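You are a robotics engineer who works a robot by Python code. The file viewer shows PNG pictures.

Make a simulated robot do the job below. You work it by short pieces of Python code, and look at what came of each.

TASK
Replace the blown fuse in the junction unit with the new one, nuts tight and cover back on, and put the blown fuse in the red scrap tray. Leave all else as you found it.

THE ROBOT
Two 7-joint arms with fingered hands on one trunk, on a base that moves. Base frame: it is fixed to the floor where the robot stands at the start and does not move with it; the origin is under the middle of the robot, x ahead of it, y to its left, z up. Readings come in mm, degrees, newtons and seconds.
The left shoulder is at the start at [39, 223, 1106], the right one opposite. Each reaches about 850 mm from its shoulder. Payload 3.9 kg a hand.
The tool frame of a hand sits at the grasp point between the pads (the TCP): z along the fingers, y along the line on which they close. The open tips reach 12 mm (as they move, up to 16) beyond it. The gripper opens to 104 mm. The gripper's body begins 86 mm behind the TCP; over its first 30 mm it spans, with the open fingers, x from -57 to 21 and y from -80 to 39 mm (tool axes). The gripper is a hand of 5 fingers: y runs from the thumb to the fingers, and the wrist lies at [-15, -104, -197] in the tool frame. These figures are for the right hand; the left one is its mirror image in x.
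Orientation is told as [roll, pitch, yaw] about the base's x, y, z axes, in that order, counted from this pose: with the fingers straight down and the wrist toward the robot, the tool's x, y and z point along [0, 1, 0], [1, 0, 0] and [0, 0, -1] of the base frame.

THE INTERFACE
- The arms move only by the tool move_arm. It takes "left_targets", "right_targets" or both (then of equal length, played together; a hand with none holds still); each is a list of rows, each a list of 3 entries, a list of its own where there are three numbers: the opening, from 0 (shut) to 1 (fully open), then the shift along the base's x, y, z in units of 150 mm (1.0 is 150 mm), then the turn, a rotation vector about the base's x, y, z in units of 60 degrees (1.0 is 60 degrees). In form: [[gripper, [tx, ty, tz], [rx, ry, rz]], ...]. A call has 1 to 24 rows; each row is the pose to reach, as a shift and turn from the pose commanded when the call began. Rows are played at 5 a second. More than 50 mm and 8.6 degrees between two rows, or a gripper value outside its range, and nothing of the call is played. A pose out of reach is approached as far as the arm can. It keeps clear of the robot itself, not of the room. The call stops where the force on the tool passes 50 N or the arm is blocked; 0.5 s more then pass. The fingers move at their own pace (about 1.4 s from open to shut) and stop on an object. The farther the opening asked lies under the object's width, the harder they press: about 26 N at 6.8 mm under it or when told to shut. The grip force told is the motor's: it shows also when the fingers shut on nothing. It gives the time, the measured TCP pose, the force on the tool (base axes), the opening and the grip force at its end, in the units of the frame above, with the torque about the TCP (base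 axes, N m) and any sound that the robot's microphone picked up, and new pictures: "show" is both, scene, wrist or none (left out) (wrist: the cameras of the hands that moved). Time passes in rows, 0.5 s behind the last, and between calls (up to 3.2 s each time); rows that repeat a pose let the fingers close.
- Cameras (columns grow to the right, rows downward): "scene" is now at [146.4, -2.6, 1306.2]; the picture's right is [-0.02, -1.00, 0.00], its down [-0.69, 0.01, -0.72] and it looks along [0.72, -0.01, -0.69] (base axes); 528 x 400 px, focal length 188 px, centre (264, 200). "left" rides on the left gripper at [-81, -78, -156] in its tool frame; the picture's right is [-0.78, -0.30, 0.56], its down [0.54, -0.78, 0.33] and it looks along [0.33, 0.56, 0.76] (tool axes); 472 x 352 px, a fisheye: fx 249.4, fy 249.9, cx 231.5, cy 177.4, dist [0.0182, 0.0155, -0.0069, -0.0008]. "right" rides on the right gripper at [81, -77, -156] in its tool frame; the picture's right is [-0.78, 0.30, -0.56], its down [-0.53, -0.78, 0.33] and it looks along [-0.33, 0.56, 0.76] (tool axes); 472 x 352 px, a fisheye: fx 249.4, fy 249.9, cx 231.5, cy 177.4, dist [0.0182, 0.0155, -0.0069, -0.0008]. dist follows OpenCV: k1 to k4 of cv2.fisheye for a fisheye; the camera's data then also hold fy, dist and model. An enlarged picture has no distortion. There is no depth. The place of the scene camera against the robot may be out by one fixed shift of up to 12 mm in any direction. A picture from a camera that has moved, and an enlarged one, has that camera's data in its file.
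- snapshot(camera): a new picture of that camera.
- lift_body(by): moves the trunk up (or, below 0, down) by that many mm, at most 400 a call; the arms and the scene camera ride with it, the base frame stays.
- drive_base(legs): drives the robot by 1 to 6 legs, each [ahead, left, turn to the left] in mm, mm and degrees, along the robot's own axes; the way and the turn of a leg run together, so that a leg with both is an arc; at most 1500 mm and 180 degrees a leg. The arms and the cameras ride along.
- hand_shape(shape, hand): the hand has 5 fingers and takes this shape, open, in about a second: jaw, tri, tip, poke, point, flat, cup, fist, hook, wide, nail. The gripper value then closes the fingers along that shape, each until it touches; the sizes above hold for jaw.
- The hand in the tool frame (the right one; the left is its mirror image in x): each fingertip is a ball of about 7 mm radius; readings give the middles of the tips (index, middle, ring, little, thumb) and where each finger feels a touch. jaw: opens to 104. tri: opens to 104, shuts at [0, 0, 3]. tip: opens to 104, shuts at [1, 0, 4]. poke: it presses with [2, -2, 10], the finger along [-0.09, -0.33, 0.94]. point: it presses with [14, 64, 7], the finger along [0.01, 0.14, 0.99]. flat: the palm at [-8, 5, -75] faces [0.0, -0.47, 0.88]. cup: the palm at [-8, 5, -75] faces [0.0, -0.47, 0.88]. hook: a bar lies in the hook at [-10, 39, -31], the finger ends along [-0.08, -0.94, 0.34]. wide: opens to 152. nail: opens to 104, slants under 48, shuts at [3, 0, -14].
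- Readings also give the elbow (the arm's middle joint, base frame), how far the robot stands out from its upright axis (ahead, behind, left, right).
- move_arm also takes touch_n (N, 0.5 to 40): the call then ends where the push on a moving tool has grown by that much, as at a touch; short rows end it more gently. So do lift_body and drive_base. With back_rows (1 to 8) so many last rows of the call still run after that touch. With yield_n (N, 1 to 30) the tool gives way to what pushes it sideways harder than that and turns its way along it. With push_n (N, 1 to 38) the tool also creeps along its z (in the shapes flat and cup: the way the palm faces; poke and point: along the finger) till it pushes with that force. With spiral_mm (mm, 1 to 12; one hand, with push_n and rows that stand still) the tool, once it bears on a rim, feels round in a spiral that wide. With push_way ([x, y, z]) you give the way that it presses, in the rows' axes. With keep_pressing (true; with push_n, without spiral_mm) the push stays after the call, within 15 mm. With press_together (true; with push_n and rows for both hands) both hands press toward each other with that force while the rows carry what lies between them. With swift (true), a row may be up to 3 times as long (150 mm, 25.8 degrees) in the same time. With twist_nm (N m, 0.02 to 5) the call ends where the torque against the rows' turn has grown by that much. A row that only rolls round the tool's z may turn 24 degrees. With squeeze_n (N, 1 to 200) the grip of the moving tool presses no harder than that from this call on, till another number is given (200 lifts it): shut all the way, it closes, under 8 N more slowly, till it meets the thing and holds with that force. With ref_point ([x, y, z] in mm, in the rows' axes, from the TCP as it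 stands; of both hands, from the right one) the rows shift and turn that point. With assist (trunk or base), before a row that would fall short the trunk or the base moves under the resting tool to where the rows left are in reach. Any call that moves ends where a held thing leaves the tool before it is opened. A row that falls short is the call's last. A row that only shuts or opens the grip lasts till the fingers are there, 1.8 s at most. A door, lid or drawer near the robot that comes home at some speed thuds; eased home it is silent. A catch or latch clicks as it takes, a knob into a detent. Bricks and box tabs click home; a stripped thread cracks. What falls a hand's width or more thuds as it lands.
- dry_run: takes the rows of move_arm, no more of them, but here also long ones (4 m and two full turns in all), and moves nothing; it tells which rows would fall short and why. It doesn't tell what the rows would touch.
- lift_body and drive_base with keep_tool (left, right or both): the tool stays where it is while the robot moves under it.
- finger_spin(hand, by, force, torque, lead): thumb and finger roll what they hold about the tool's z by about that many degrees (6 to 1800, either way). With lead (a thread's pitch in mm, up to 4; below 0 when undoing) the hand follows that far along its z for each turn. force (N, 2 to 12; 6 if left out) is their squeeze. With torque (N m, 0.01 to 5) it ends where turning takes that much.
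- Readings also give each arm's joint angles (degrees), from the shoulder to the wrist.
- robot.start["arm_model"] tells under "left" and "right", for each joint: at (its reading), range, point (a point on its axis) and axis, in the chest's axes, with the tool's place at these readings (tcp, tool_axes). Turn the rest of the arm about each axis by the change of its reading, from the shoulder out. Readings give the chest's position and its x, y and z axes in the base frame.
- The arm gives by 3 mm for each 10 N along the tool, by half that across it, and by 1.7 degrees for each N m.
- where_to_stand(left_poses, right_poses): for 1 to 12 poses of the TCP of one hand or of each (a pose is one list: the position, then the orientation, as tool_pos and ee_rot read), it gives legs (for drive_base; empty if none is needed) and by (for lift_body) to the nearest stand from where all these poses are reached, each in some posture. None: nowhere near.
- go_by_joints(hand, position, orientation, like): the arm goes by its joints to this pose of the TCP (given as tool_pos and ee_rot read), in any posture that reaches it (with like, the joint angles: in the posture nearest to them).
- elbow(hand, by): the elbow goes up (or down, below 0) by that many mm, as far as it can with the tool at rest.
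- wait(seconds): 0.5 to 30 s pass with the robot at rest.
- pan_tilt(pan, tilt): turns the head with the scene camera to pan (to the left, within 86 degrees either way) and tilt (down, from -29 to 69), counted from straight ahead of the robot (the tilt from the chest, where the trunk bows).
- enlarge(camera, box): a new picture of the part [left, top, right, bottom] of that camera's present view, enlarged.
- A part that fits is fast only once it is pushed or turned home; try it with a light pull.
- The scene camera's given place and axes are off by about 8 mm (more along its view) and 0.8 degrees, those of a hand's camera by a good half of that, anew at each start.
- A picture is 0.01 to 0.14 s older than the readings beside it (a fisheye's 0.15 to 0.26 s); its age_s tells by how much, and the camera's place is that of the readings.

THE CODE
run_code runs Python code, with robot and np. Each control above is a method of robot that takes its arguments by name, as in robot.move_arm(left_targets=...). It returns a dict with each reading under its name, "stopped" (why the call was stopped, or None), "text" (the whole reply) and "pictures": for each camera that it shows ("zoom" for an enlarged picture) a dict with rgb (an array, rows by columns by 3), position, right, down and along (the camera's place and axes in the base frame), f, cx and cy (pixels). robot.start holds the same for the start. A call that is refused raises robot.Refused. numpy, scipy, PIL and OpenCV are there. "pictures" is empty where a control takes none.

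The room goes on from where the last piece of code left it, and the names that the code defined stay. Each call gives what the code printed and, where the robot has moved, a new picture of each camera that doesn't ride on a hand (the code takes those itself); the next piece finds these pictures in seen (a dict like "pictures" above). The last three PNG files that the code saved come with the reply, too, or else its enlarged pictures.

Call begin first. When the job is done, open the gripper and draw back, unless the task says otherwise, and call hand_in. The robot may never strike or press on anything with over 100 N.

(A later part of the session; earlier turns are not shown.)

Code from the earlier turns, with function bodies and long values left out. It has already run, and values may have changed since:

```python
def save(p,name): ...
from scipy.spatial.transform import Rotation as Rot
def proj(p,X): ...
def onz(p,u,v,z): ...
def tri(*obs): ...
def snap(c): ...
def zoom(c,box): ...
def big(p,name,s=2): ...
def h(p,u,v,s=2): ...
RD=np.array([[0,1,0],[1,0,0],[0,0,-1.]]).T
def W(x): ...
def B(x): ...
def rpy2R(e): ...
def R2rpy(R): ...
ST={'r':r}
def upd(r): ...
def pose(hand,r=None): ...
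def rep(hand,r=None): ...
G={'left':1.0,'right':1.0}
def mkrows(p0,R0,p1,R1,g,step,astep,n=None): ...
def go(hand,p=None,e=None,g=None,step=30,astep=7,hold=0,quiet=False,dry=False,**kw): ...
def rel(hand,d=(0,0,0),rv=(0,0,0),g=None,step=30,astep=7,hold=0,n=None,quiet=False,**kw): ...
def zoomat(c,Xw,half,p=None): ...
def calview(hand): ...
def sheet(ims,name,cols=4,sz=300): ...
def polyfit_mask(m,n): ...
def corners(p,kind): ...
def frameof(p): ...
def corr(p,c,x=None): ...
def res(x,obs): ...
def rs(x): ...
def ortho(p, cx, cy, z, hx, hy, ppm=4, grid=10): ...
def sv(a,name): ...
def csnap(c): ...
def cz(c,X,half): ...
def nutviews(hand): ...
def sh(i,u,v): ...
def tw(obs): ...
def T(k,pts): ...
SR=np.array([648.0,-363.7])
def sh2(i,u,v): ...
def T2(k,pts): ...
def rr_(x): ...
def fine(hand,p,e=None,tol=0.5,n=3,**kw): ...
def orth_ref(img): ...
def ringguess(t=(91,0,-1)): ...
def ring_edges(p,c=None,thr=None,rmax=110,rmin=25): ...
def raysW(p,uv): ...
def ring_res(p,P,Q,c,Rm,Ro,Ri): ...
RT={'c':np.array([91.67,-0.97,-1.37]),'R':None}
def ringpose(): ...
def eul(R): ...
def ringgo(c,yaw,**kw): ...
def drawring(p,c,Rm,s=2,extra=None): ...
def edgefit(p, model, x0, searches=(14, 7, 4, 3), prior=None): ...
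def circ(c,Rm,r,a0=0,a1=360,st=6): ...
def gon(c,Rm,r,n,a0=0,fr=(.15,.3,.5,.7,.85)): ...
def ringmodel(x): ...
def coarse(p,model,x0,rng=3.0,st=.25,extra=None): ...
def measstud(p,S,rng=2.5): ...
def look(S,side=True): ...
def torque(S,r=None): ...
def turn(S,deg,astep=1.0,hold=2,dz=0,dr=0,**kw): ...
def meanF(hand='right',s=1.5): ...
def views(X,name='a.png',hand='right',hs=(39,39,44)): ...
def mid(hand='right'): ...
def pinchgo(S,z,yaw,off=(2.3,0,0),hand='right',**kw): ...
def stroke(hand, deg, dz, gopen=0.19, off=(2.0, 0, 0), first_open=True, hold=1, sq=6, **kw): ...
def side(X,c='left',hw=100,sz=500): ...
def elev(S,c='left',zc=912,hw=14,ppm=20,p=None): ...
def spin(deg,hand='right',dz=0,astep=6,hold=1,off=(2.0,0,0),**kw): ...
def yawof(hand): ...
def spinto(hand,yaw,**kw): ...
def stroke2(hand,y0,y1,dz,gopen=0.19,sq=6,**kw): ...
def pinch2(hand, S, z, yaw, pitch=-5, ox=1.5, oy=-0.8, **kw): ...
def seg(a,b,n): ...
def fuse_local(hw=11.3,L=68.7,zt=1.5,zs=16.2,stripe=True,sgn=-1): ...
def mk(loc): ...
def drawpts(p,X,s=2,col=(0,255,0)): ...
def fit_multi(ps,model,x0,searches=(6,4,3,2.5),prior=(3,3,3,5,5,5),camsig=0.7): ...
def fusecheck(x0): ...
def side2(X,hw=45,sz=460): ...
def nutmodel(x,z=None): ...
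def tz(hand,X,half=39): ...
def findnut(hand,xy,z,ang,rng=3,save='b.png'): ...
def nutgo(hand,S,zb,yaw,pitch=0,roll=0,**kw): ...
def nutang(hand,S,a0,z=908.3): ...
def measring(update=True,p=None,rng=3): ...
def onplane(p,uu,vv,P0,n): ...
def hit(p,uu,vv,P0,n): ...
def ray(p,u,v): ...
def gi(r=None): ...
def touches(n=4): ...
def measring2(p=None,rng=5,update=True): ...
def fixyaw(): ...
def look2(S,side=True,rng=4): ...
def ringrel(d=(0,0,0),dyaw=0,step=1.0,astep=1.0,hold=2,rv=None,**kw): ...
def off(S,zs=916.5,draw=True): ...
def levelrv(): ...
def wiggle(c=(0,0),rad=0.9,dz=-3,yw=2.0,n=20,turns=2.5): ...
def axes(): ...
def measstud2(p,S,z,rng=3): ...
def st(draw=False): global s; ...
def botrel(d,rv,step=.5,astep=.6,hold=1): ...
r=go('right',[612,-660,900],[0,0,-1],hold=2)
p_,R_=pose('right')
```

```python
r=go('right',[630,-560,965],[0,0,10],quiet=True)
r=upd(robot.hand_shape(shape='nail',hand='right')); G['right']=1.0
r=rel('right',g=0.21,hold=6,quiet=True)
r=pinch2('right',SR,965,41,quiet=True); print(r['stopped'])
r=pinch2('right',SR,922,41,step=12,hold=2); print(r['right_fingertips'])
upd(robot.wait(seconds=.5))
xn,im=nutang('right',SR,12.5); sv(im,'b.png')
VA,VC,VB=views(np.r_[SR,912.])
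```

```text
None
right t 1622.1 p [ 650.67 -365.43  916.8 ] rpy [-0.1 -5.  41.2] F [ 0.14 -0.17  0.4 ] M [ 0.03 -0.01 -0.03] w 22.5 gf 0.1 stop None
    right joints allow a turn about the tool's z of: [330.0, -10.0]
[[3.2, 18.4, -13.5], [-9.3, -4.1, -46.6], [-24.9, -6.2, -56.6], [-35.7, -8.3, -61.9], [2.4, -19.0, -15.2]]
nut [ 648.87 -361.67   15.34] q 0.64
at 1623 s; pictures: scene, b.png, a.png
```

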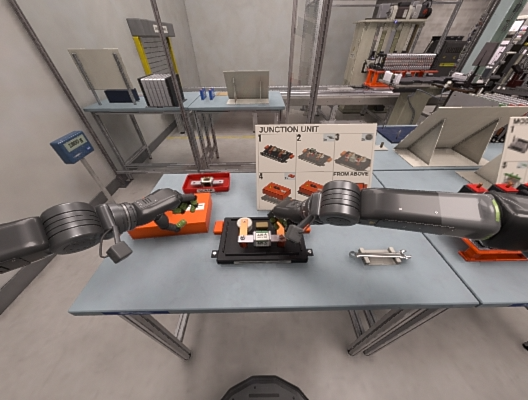

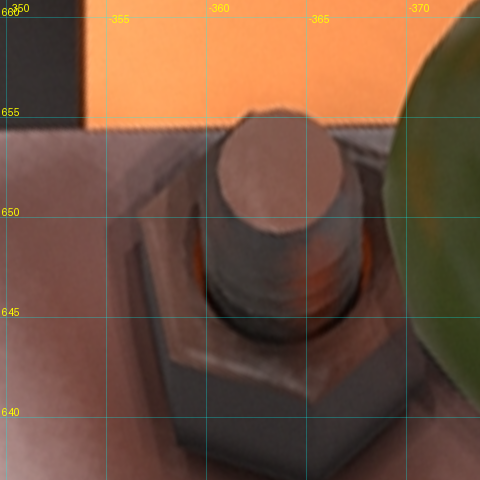

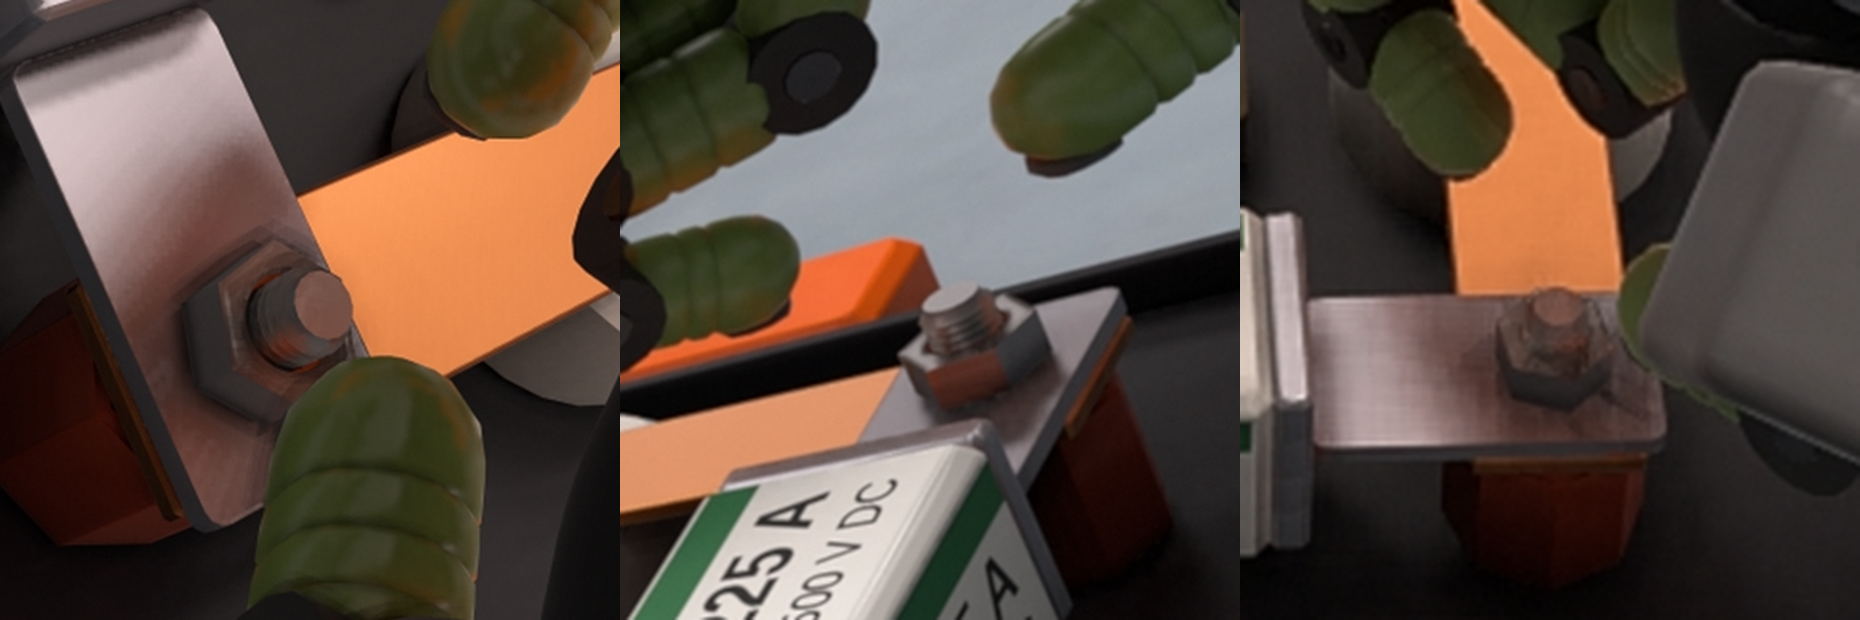

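```python
r=pinch2('right',SR,904.6,41.5,step=3,hold=1,touch_n=3)
if not r['stopped']:
    r=rel('right',g=0.0,hold=3,squeeze_n=20); print(r['right_fingertips'])
    print(meanF('right',1.0))
VA,VC,VB=views(np.r_[SR,908.])
```

```text
right t 1624.9 p [ 650.97 -363.05  897.9 ] rpy [ 0.3 -5.3 41.6] F [-0.72  0.11  0.2 ] M [-0.    0.01  0.03] w 22.5 gf 0.1 stop None
    right joints allow a turn about the tool's z of: [330.0, -20.0]
right t 1627.3 p [ 652.14 -365.33  900.4 ] rpy [ 0.  -5.3 41.2] F [ 4.87 -5.49  4.1 ] M [ 0.37  0.05 -0.37] w 6.3 gf 15.5 stop None
    right_touch: [[9.1, 4.1, -7.4], -, -, -, [5.6, -8.7, -6.4]]
    right joints allow a turn about the tool's z of: [330.0, -20.0]
[[10.7, 7.7, -13.2], [-8.8, -2.8, -55.5], [-24.8, -6.2, -62.1], [-37.5, -7.1, -67.7], [3.6, -13.7, -15.4]]
(array([-0.67, -1.23,  3.2 ]), array([0.02, 0.01, 0.06]))
at 1629 s; pictures: scene, a.png
```

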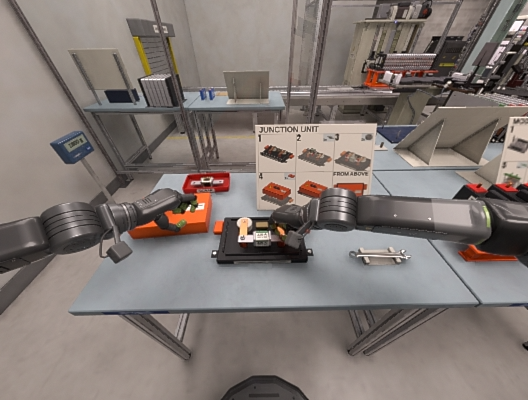

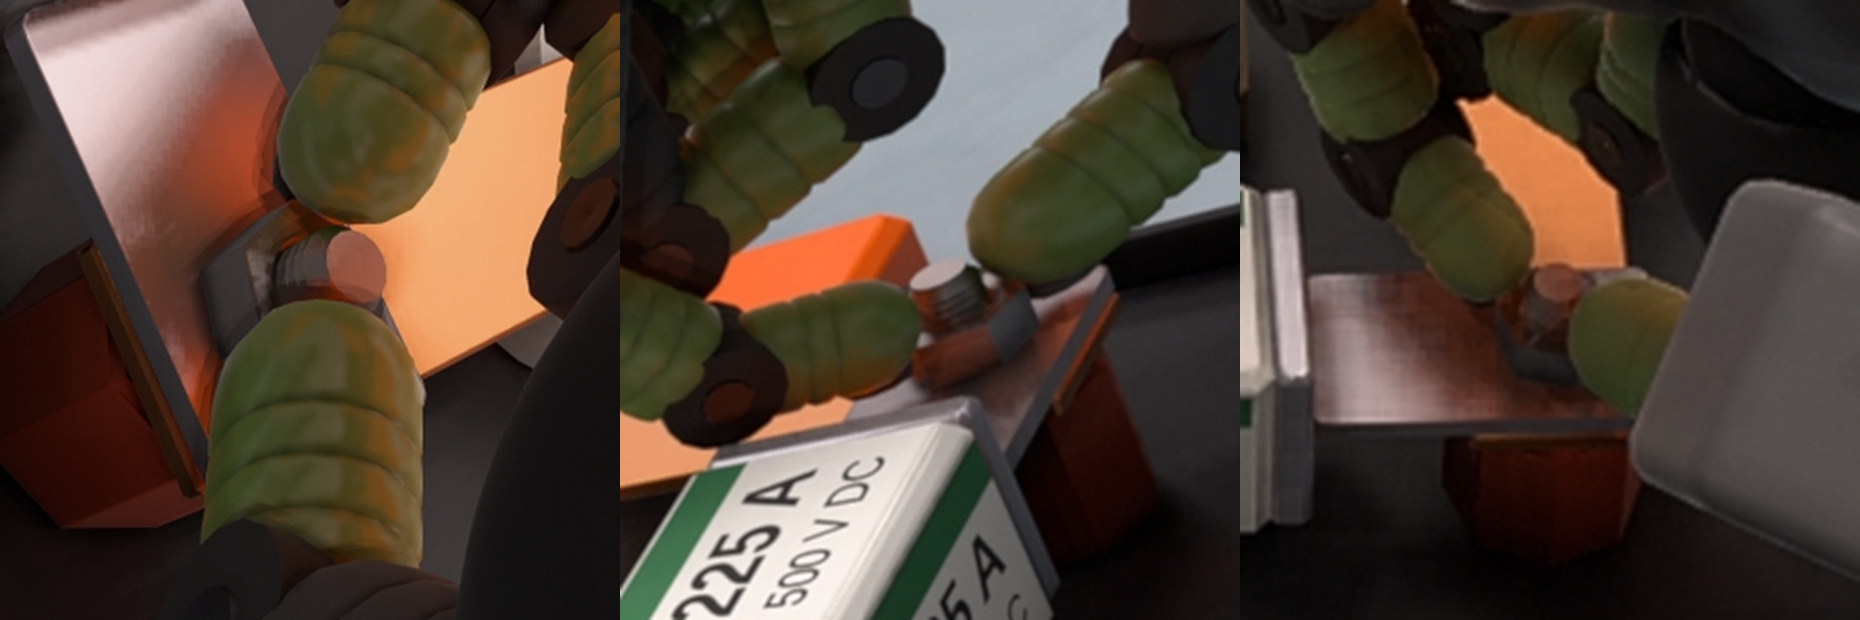

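```python
def ri(hand='right',r=None):
    r=r or ST['r']; p_,R_=pose(hand,r); fs=r[hand+'_fingertips']
    print('p',p_,'yaw %.1f'%R2rpy(R_)[2],'F',W(r.get(hand+'_mean force') or r[hand+'_wrist_force']),'M',r[hand+'_moment'],'w',r[hand+'_grip_width'],'gf',r[hand+'_grasp_force'],fs[0],fs[4],[t for t in (r.get(hand+'_touch') or []) if t],[l for l in r['text'].split('\n') if 'heard' in l],r['stopped'])
ri()
r=rel('right',g=0.2,hold=3,quiet=True); ri()
r=pinch2('right',SR,903.2,41.5,step=1,hold=2,quiet=True); ri()
upd(robot.wait(seconds=.5))
xn,im=nutang('right',SR,12.5); sv(im,'b.png')
VA,VC,VB=views(np.r_[SR,908.]); ri()
```

```text
p [ 649.17 -361.69  899.8 ] yaw 41.7 F [-0.16 -1.28  3.28] M [-0.01, 0.03, 0.06] w 5.5 gf 19.8 [3.6, 10.1, -12.5] [0.7, -13.5, -15.0] [[-1.3, 4.9, -7.7], [-2.3, -7.9, -6.8]] [] None
p [ 650.76 -363.28  898.4 ] yaw 41.7 F [-0.02 -0.28  0.8 ] M [0.02, 0.0, 0.03] w 20.9 gf 0.1 [1.8, 17.8, -13.5] [1.7, -19.6, -15.6] [] [] None
p [ 648.14 -362.76  896.9 ] yaw 41.2 F [ 0.03  0.05 -0.24] M [0.02, -0.01, 0.02] w 20.9 gf 0.0 [1.8, 17.8, -13.5] [1.7, -19.6, -15.6] [] [] None
nut [ 646.84 -362.16   16.15] q 0.62
p [ 648.27 -362.71  897.  ] yaw 41.2 F [-0.09  0.05 -0.29] M [-0.02, -0.02, -0.04] w 20.9 gf 0.0 [1.8, 17.8, -13.5] [1.7, -19.6, -15.6] [] [] None
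at 1633 s; pictures: scene, b.png, a.png
```

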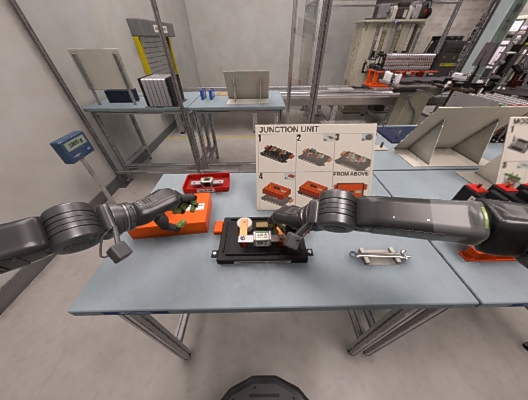

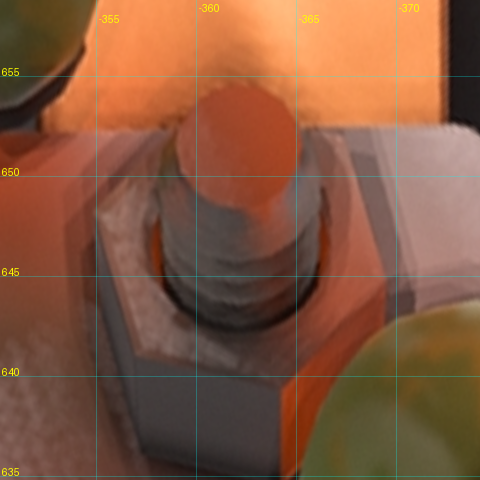

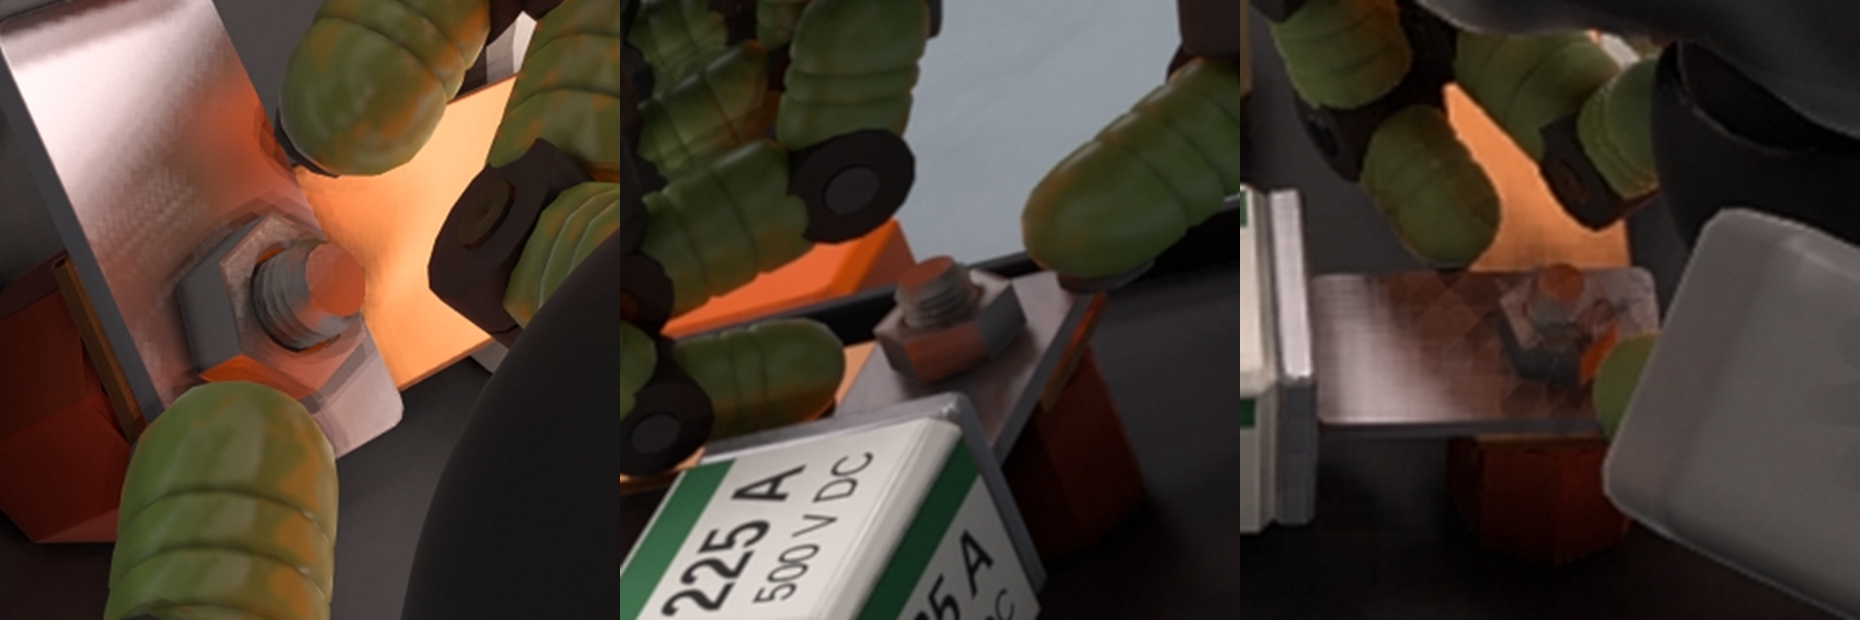

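```python
def mz(hand='right',n=4):
    M=[];F=[]
    for i in range(n):
        r=upd(robot.wait(seconds=.5)); M.append(r[hand+'_moment'][2]); F.append(W(r[hand+'_mean force']))
    return np.mean(M),np.std(M),np.mean(F,0)
r=rel('right',g=0.0,hold=3,squeeze_n=13,quiet=True); ri(); print(mz())
for k in range(4):
    r=spin(-10,'right',astep=3,hold=1,quiet=True); ri(); print('   Mz',mz(n=3))
    if r['stopped']: break
VA,VC,VB=views(np.r_[SR,908.])
xn,im=nutang('right',SR,None); sv(im,'b.png')
```

```text
p [ 650.01 -363.49  898.9 ] yaw 41.0 F [ 1.12 -0.01  1.  ] M [-0.02, -0.01, 0.0] w 6.2 gf 12.9 [6.9, 9.4, -12.6] [3.3, -12.9, -14.8] [[5.1, 5.6, -7.4], [3.4, -7.9, -9.5]] [] None
(np.float64(-0.049999999999999996), np.float64(0.01870828693386971), array([ 1.93, -0.64,  2.82]))
p [ 649.76 -362.83  897.6 ] yaw 31.6 F [-1.02 -1.29  3.  ] M [0.03, 0.0, 0.09] w 6.2 gf 13.0 [6.9, 10.3, -12.5] [3.3, -12.9, -14.8] [[3.7, 5.6, -8.3], [3.2, -7.6, -7.6]] [] None
   Mz (np.float64(0.08666666666666667), np.float64(0.004714045207910314), array([ 0.15, -1.49,  3.27]))
p [ 647.56 -362.83  897.9 ] yaw 21.7 F [1.42 1.44 2.9 ] M [-0.01, -0.05, 0.05] w 6.1 gf 13.2 [6.9, 10.3, -12.5] [3.3, -12.9, -14.8] [[2.2, 5.7, -6.5], [0.6, -8.3, -7.2]] [] None
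   Mz (np.float64(0.060000000000000005), np.float64(0.014142135623730954), array([1.15, 0.45, 2.45]))
right t 1643.3 p [ 648.58 -356.92  899.  ] rpy [-0.  -4.8 11.7] F [4.32 6.17 0.5 ] M [-0.07  0.06  0.01] w 0.0 gf 13.0 stop stopped in row 5 (right hand): the held thing left the tool; the commanded pose is now the measured one
    right_touch: [[1.6, 1.2, -10.1], -, -, -, -]
    right joints allow a turn about the tool's z of: [300.0, -50.0]
    stopped in row 5 (right hand): the held thing left the tool; the commanded pose is now the measured one
p [ 648.58 -356.92  899.  ] yaw 11.7 F [4.32 6.17 0.5 ] M [-0.09, 0.03, 0.01] w 0.0 gf 13.0 [3.6, 5.5, -13.2] [5.2, -4.3, -18.1] [[1.6, 1.2, -10.1]] [] stopped in row 5 (right hand): the held thing left the tool; the commanded pose is now the measured one
   Mz (np.float64(0.003333333333333334), np.float64(0.028674417556808753), array([5.12, 6.6 , 0.73]))
nut [ 646.1  -364.57   -6.44] q 0.88
at 1645 s; pictures: scene, a.png, b.png
```

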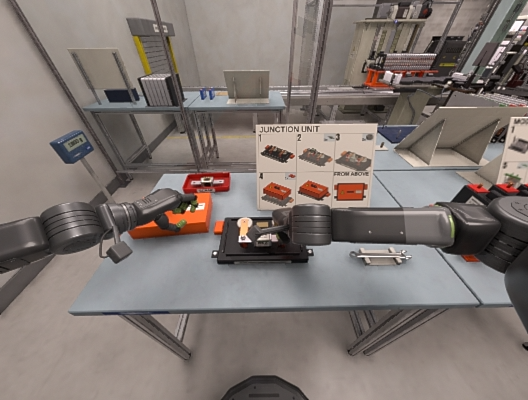

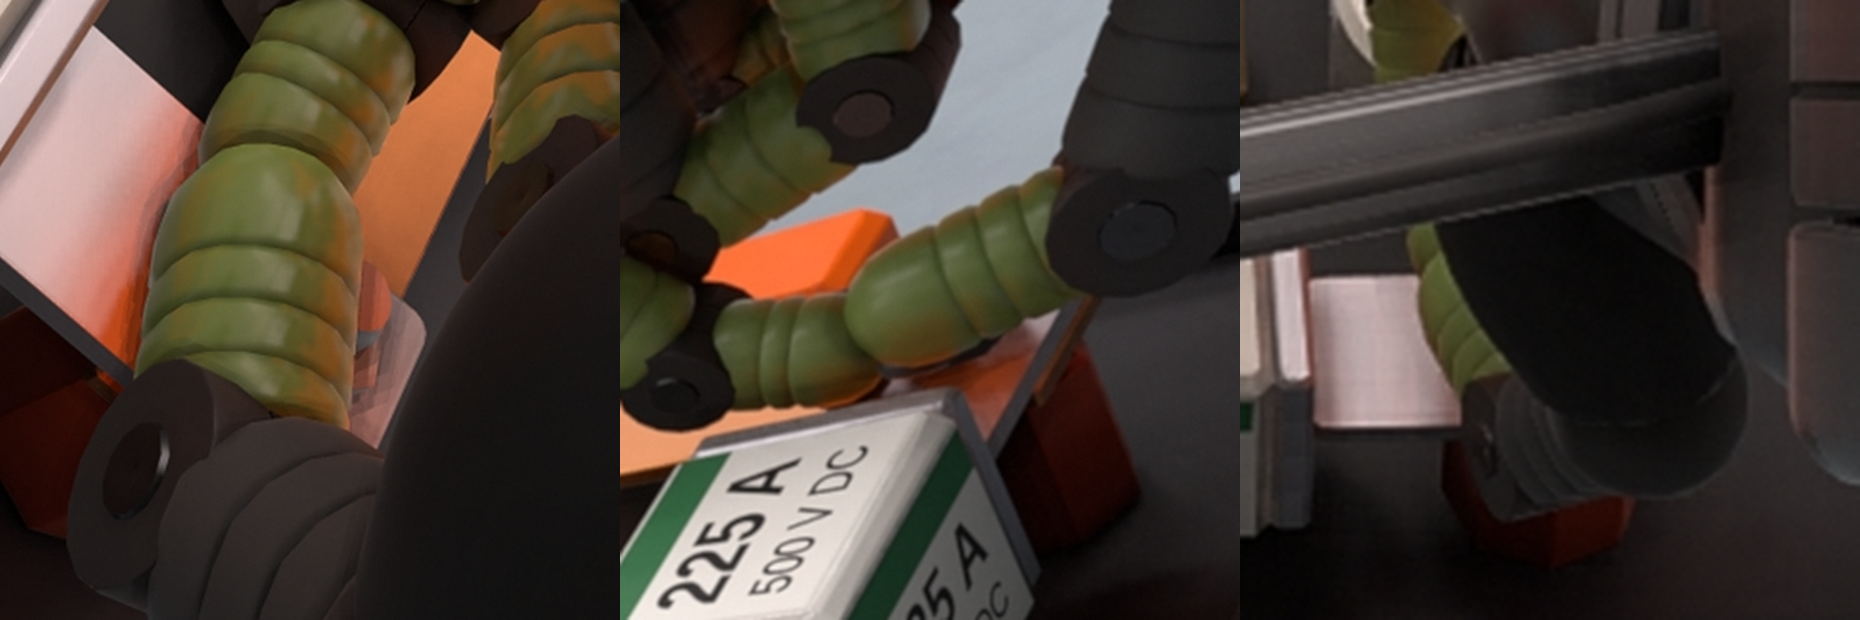

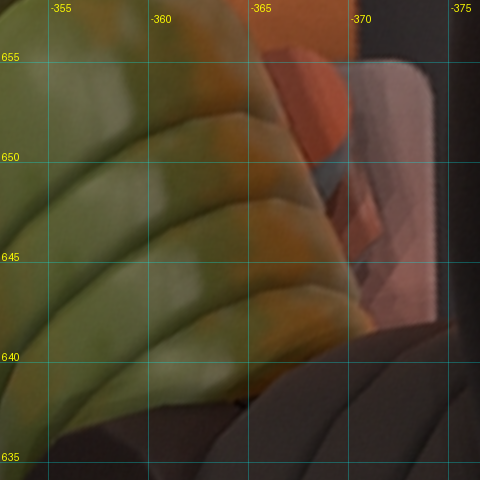

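```python
r=rel('right',g=0.24,hold=4,quiet=True); ri()
r=rel('right',[0,0,25],step=6,quiet=True); ri()
r=go('right',[655,-420,945],[0,0,5],hold=2)
upd(robot.wait(seconds=.5))
xn,im=nutang('right',SR,None); sv(im,'b.png')
VA,VC,VB=views(np.r_[SR,908.])
```

```text
p [ 650.47 -357.12  897.6 ] yaw 11.6 F [0.16 0.28 0.49] M [0.03, 0.02, -0.03] w 25.2 gf 0.1 [3.0, 19.2, -14.0] [1.2, -20.4, -15.3] [] [] None
p [ 650.02 -360.31  921.6 ] yaw 11.7 F [-0.37 -0.82  0.  ] M [-0.03, 0.0, 0.01] w 25.2 gf 0.1 [3.0, 19.2, -14.0] [1.2, -20.4, -15.3] [] [] None
right t 1651.0 p [ 654.81 -419.2   945.1 ] rpy [ 0.  -0.2  5.3] F [ 0.17 -0.84 -0.5 ] M [-0.01 -0.02 -0.02] w 25.2 gf 0.1 stop None
    right joints allow a turn about the tool's z of: [310.0, -40.0]
nut [ 648.06 -363.32   15.92] q 0.81
at 1652 s; pictures: scene, b.png, a.png
```

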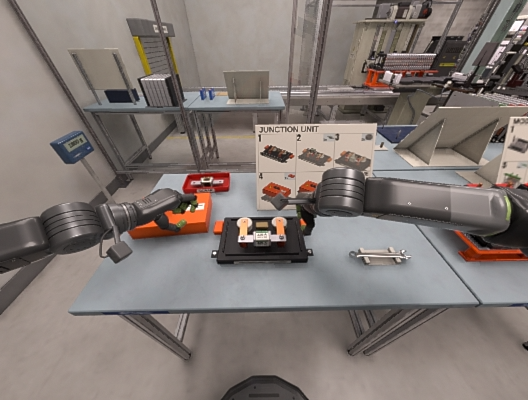

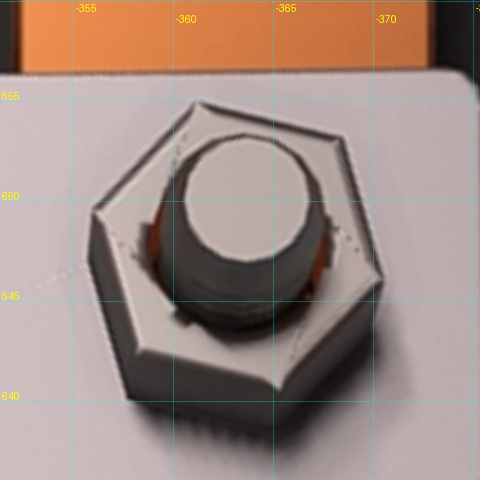

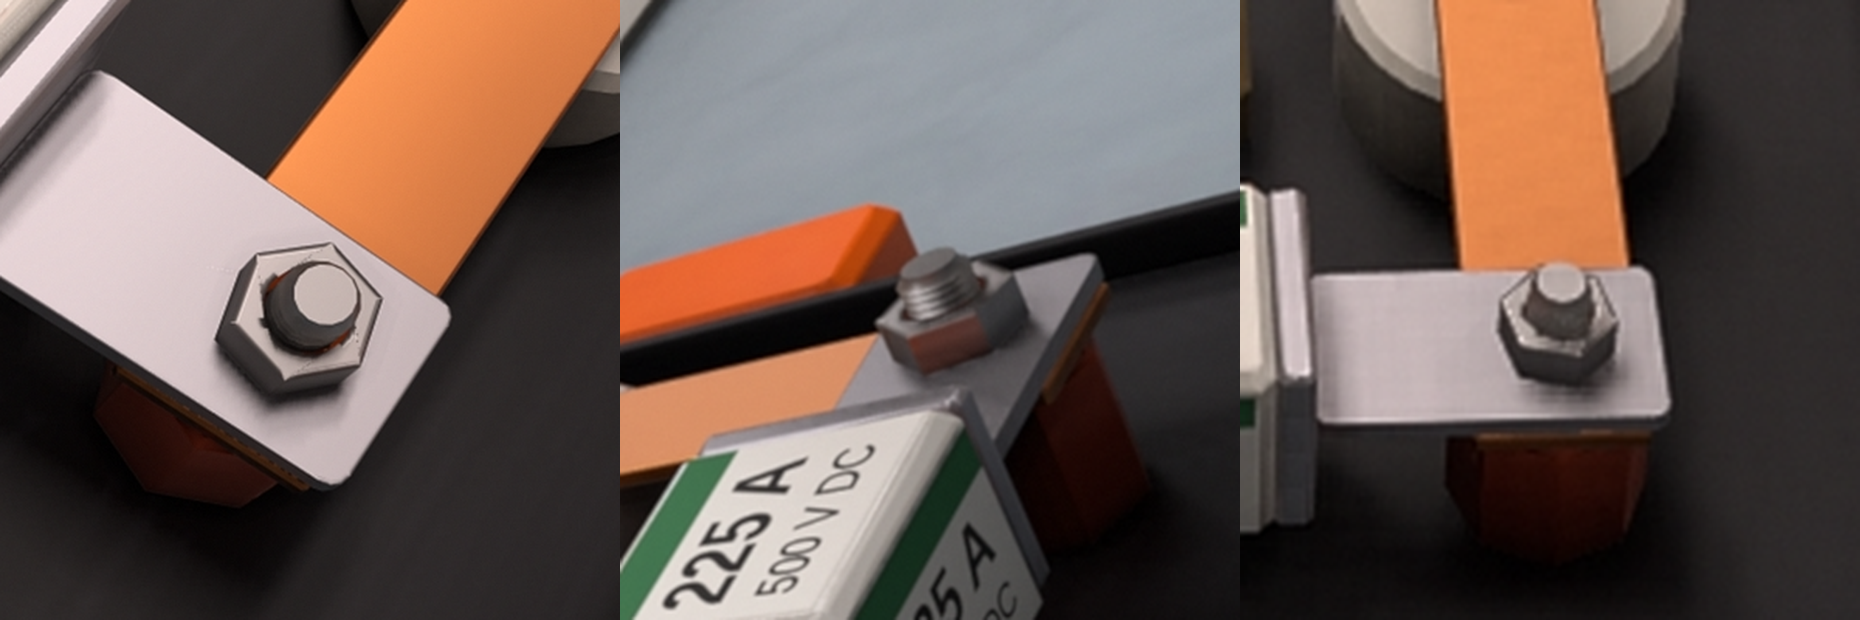

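```python
r=go('right',[630,-560,965],[0,0,0],quiet=True)
r=upd(robot.hand_shape(shape='tri',hand='right')); G['right']=1.0
r=rel('right',g=0.26,hold=6,squeeze_n=200,quiet=True); gi()
r=go('right',[612,-659,900],[0,0,-1],quiet=True)
r=go('right',[612,-659,880],[0,0,-1],step=5,hold=2)
def setring(c,e): 
    p_,R_=pose('right'); RT['c']=R_.T@(np.array(c,float)-p_); RT['R']=R_.T@Rot.from_euler('ZXY',e,degrees=True).as_matrix()
upd(robot.wait(seconds=.5)); setring([613.3,-568.6,875],[-1,0,2]); p,x=measring2(rng=4)
def servo(target=(90,0.3,-3.5),n=3,tol=(1.5,.6,.35)):
    for k in range(n):
        d=RT['c']-np.array(target)
        if (abs(d)<tol).all(): break
        p_,R_=pose('right'); r=rel('right',R_@d,step=1.5,hold=2,quiet=True)
        if r['stopped']: break
        upd(robot.wait(seconds=.5)); RT['c']=np.array(target,float); measring2(rng=3)
servo(); gi(); print(pose('right')[0],W(ST['r']['right_mean force']))
big(tz('right',np.array([612,-620,870.]),90),'a.png')
```

```text
stop None w 25.9 gf 0.0 [[8.6, 19.9, 3.4], [-8.9, 20.1, 3.5], [0.3, -21.3, 2.8]] []
right t 1660.6 p [ 610.27 -659.02  879.9 ] rpy [-0.2  0.  -0.9] F [-0.19  0.31 -0.4 ] M [-0.    0.02 -0.01] w 25.9 gf 0.0 stop None
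    right joints allow a turn about the tool's z of: [320.0, -20.0]
ring [ 612.72 -568.47  874.18   -0.41   -0.29    1.98] inl 0.95 tool [90.85  1.68  5.51] rel [ 0.49 -0.09  1.98]
ring [ 612.62 -567.58  874.07   -0.25   -0.35    1.98] inl 0.98 tool [90.78 -0.03 -2.29] rel [ 0.65 -0.15  1.97]
ring [ 613.18 -569.77  874.69    0.46   -0.48    2.22] inl 0.82 tool [89.88  0.36 -4.51] rel [ 1.36 -0.28  2.22]
stop None w 25.9 gf 0.1 [[8.6, 19.9, 3.4], [-8.9, 20.1, 3.5], [0.3, -21.3, 2.8]] []
[ 611.41 -659.65  870.5 ] [-0.   -0.05 -0.01]
at 1665 s; pictures: scene, a.png
```

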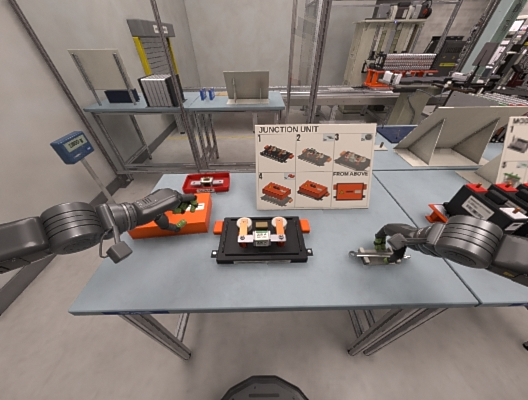

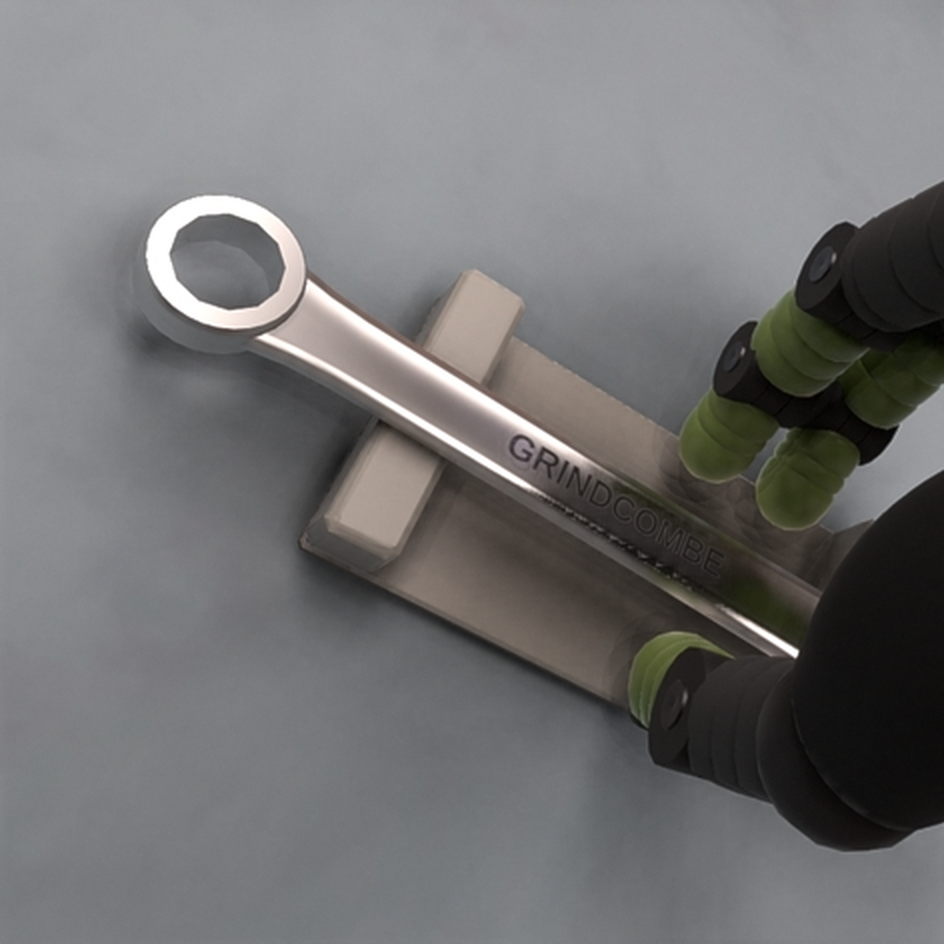

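```python
r=rel('right',[0,0,0.5],[2,0,0],step=1,astep=1,hold=2,quiet=True)
upd(robot.wait(seconds=.5)); setring([613.,-569,874.5],[-0.5,-.3,2]); p,x=measring2(rng=3)
e=eul(RD@RT['R']); print('plane at grip',RT['c'][2]+RT['c'][0]*np.radians(e[1]))
r=rel('right',g=0.16,hold=3,squeeze_n=8,quiet=True)
r=rel('right',g=0.12,hold=3,squeeze_n=8,quiet=True); gi(); touches(6); p,x=measring2(rng=5)
```

```text
ring [ 613.98 -570.17  874.66    0.73   -0.39    1.86] inl 0.87 tool [89.42  0.39 -0.9 ] rel [ 1.73 -2.29  1.92]
plane at grip -4.472913564186547
stop None w 12.8 gf 4.5 [[9.1, 12.4, 4.5], [-8.7, 13.5, 3.6], [0.1, -11.5, 2.0]] ['right_touch: [[8.7, 7.2, 3.7], [-9.4, 7.4, 3.5], -, -, [0.4, -6.5, 2.6]]']
touch [[8.4, 6.6, 3.8], [-9.1, 8.2, 3.4], [0.2, -5.9, 3.2]] tips [[8.9, 12.9, 3.9], [-8.9, 14.1, 3.6], [-0.0, -12.2, 2.9]] w 13.5 gf 6.1 F [-0.04  0.06  0.3 ] None
ring [ 614.8  -569.69  874.41    1.42   -0.31    2.26] inl 0.98 tool [90.05  0.83 -0.74] rel [ 2.42 -2.01  2.23]
at 1672 s; pictures: scene, 1967_zoom.png, 1977_zoom.png
```

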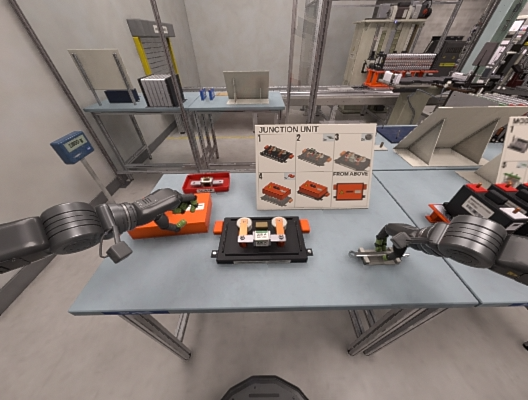

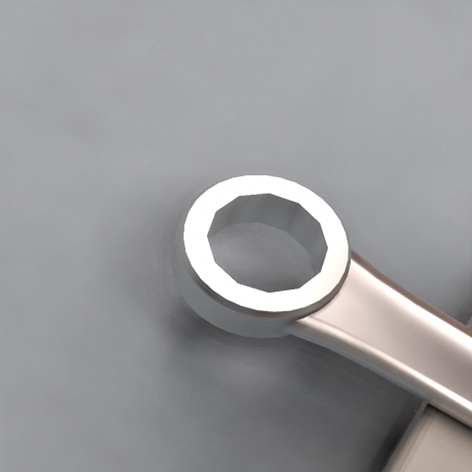

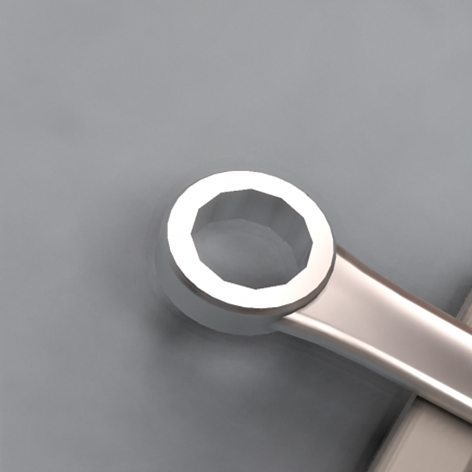

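```python
r=rel('right',g=0.04,hold=4,squeeze_n=18,quiet=True); gi()
r=rel('right',[0,0,4],step=2,hold=1,quiet=True); touches(3); p,x=measring2(rng=5)
upd(robot.wait(seconds=6)); touches(2); p,x=measring2(rng=5)
```

```text
stop None w 10.1 gf 17.8 [[8.9, 11.6, 4.3], [-8.8, 12.8, 3.8], [-0.2, -11.5, 1.9]] ['right_touch: [[9.0, 7.8, 2.4], [-9.6, 7.5, 4.0], -, -, [0.1, -6.1, 3.5]]']
touch [[8.9, 7.0, 3.6], [-9.0, 8.3, 3.7], [-0.0, -6.1, 3.6]] tips [[8.9, 11.6, 4.3], [-8.8, 12.8, 3.8], [-0.4, -11.7, 3.3]] w 9.7 gf 17.8 F [-0.   -0.05 -0.43] None
ring [ 613.92 -568.8   878.24    1.12   -0.21    2.35] inl 0.99 tool [89.35  1.02 -1.08] rel [ 2.02 -2.11  2.32]
touch [[9.1, 8.0, 3.2], [-8.8, 9.0, 4.2], [0.1, -6.0, 2.3]] tips [[8.9, 11.6, 4.3], [-8.8, 12.8, 3.8], [-0.4, -9.9, 1.6]] w 10.4 gf 18.1 F [-0.07  0.56 -0.79] None
ring [ 614.16 -568.87  878.44    1.08    0.11    4.04] inl 0.98 tool [89.29  1.26 -1.29] rel [ 1.98 -1.79  4.01]
at 1683 s; pictures: scene, 1985_zoom.png, 1990_zoom.png
```

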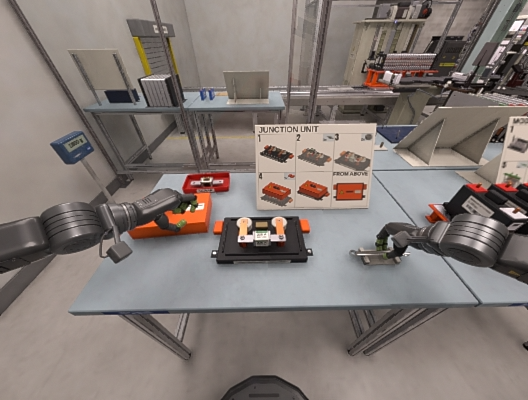

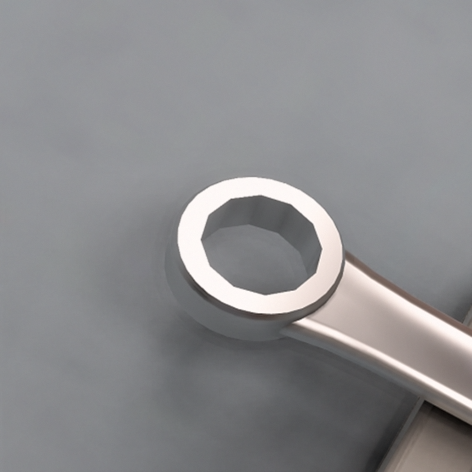

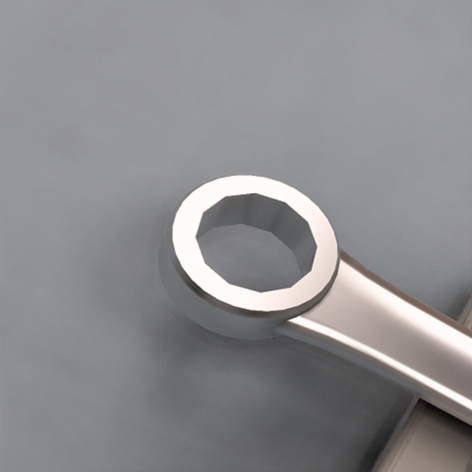

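```python
for k in range(3):
    upd(robot.wait(seconds=3)); touches(2); p,x=measring2(rng=4)
    if abs(eul(RD@RT['R'])[2])>8: break
```

```text
touch [[8.2, 8.2, 4.4], [-6.9, 7.8, 3.1], [0.2, -6.4, 2.2]] tips [[8.4, 12.9, 4.0], [-7.0, 13.1, 4.3], [-0.4, -9.9, 1.6]] w 9.9 gf 17.8 F [-0.16  0.14 -0.56] None
ring [ 617.86 -568.28  874.88   -0.85   -2.23    4.47] inl 1.00 tool [89.82  4.96  2.29] rel [ 0.04 -4.13  4.37]
touch [[8.8, 6.8, 4.3], [-8.9, 7.8, 2.5], [0.2, -6.2, 2.9]] tips [[8.5, 12.0, 3.9], [-8.7, 13.3, 4.4], [0.0, -10.7, 2.5]] w 9.4 gf 18.0 F [-0.25  0.13 -0.93] None
ring [ 614.24 -568.5   875.61    1.07   -1.68    2.64] inl 0.97 tool [89.57  1.34  1.55] rel [ 1.97 -3.59  2.6 ]
touch [[9.5, 7.4, 3.8], [-8.8, 8.0, 2.8], [0.1, -6.0, 2.7]] tips [[8.5, 12.0, 3.9], [-8.7, 13.3, 4.4], [0.0, -10.7, 2.5]] w 9.5 gf 18.1 F [ 0.02  0.17 -0.53] None
ring [ 614.24 -568.47  875.66   -0.63   -1.72    2.56] inl 0.84 tool [89.6   1.34  1.51] rel [ 0.27 -3.62  2.47]
at 1695 s; pictures: scene, 1996_zoom.png, 2001_zoom.png, 2006_zoom.png
```

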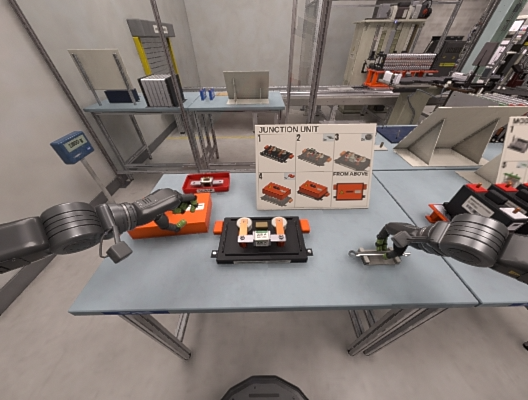

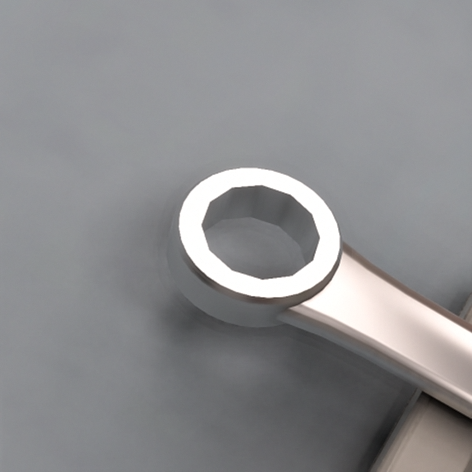

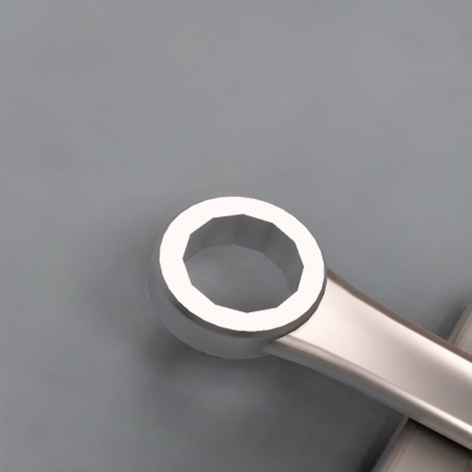

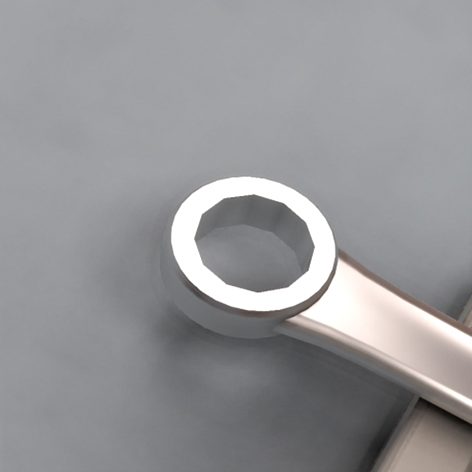

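```python
r=rel('right',[0,0,25],step=10,quiet=True)
if not r['stopped']: r=ringgo([640,-450,930],8,step=20,astep=4,quiet=True)
if not r['stopped']: r=ringgo([664,-366,928],16.5,step=15,astep=3,hold=2)
gi()
upd(robot.wait(seconds=.5)); p,x=measring2(rng=5)
def nutfit(p,S,a0,z):
    m=lambda x:gon(np.r_[x[0],x[1],z],np.eye(3),7.45,6,a0=x[2],fr=(.12,.25,.38,.5,.62,.75,.88))
    x=coarse(p,m,[*S,a0],3,.3); x,q=edgefit(p,m,x,(6,4,3,2.5)); print('nut',x,'q %.2f'%q); return x
xn=nutfit(p,[649.5,-363],16.5,910.4); s,q_=measstud2(p,xn[:2],916.5); print(s,q_)
sv(drawring(p,*ringpose(),2,[*s,916.5]),'a.png'); sv(ortho(p,649,-363,910.4,12,12,20,5),'b.png')
```

```text
right t 1700.4 p [ 686.68 -452.14  924.9 ] rpy [ 3.6 -2.3 16.3] F [-0.51  0.34 -0.8 ] M [-0.02  0.02 -0.02] w 9.6 gf 18.1 stop None
    right_touch: [[8.8, 8.8, 3.9], [-9.4, 9.1, 3.9], -, -, [-0.5, -4.9, 2.0]]
    right joints allow a turn about the tool's z of: [320.0, -20.0]
stop None w 9.6 gf 18.1 [[8.5, 12.1, 3.2], [-9.3, 13.6, 3.5], [-0.1, -10.1, 2.7]] ['right_touch: [[8.8, 8.8, 3.9], [-9.4, 9.1, 3.9], -, -, [-0.5, -4.9, 2.0]]']
ring [ 664.15 -365.56  928.64   17.38   -0.1     2.4 ] inl 0.97 tool [89.67  2.73  2.2 ] rel [ 1.08 -3.65  4.77]
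nut [ 649.29 -362.62   15.99] q 0.71
[ 649.07 -362.79] 1.0
at 1701 s; pictures: scene, a.png, b.png
```

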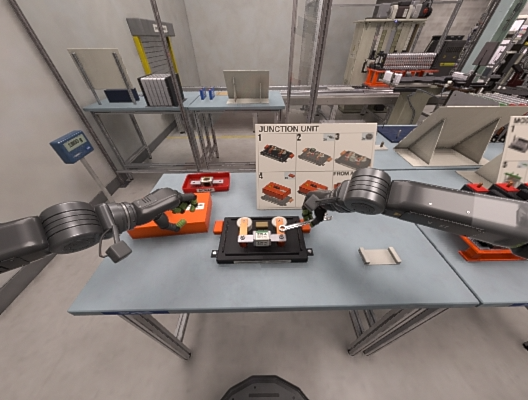

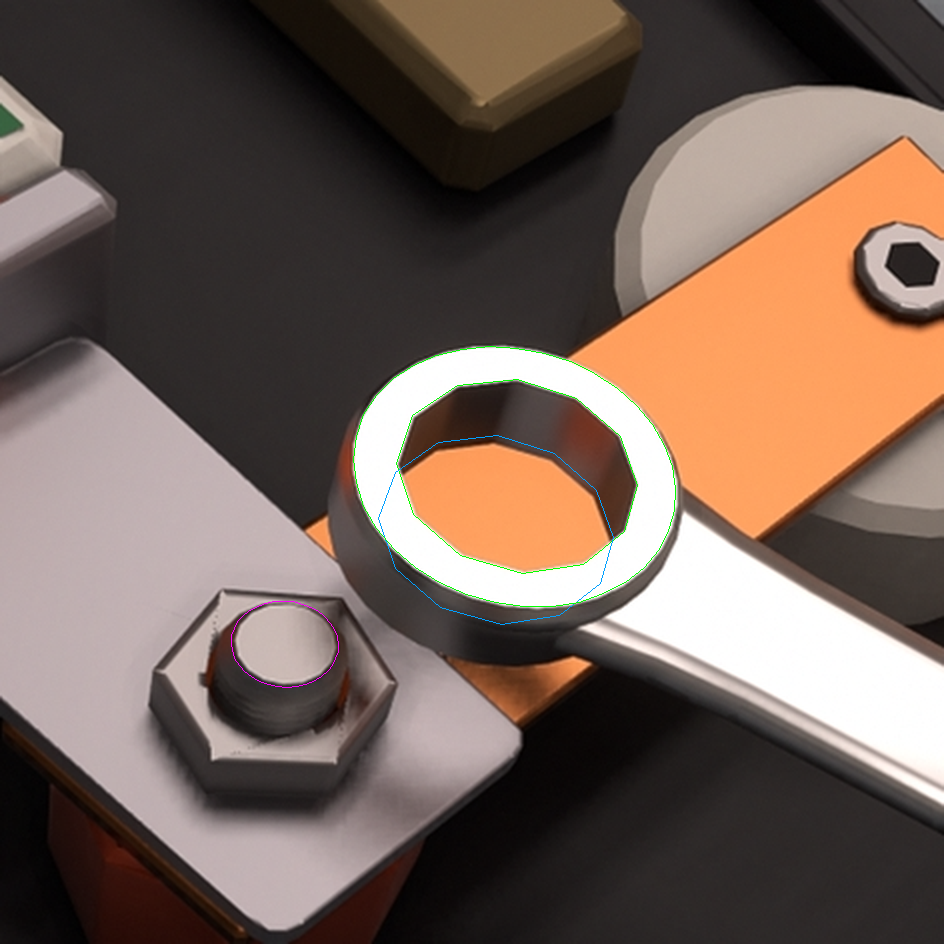

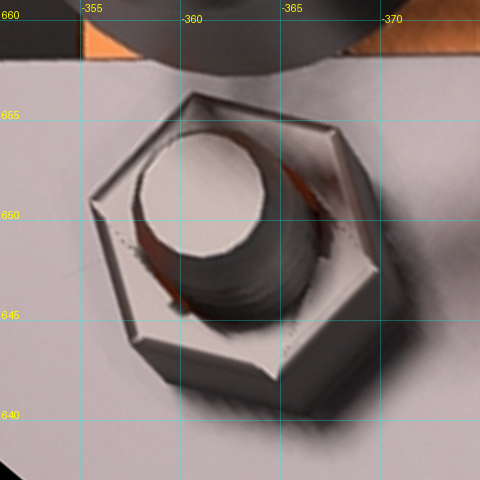

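```python
r=ringgo([649.1,-362.8,927.5],16.0,step=5,astep=1.5,quiet=True)
r=ringrel([0,0,-6],0,step=2,hold=2); gi()
f,sd=axes()
x,a_,b_,F=st(True)
```

```text
stop None w 9.6 gf 18.0 [[8.5, 12.1, 3.2], [-9.3, 13.6, 3.5], [-0.1, -10.1, 2.7]] ['right_touch: [[9.1, 8.0, 3.9], [-8.7, 8.7, 3.8], -, -, [0.7, -4.5, 2.9]]']
ring [ 650.47 -362.69  922.09   16.67    0.03    0.13] inl 0.94 tool [89.85  2.83  1.58] rel [ 1.76 -3.63  4.75]
  stud [ 651.49 -362.66] inl 1.00 bottom offset [-1.04 -0.03] F [ 0.19  0.05 -0.72]
    => z 922.09 along 0.26 side -1.01 Fr -0.01 Fz -0.72
at 1704 s; pictures: scene, a.png
```

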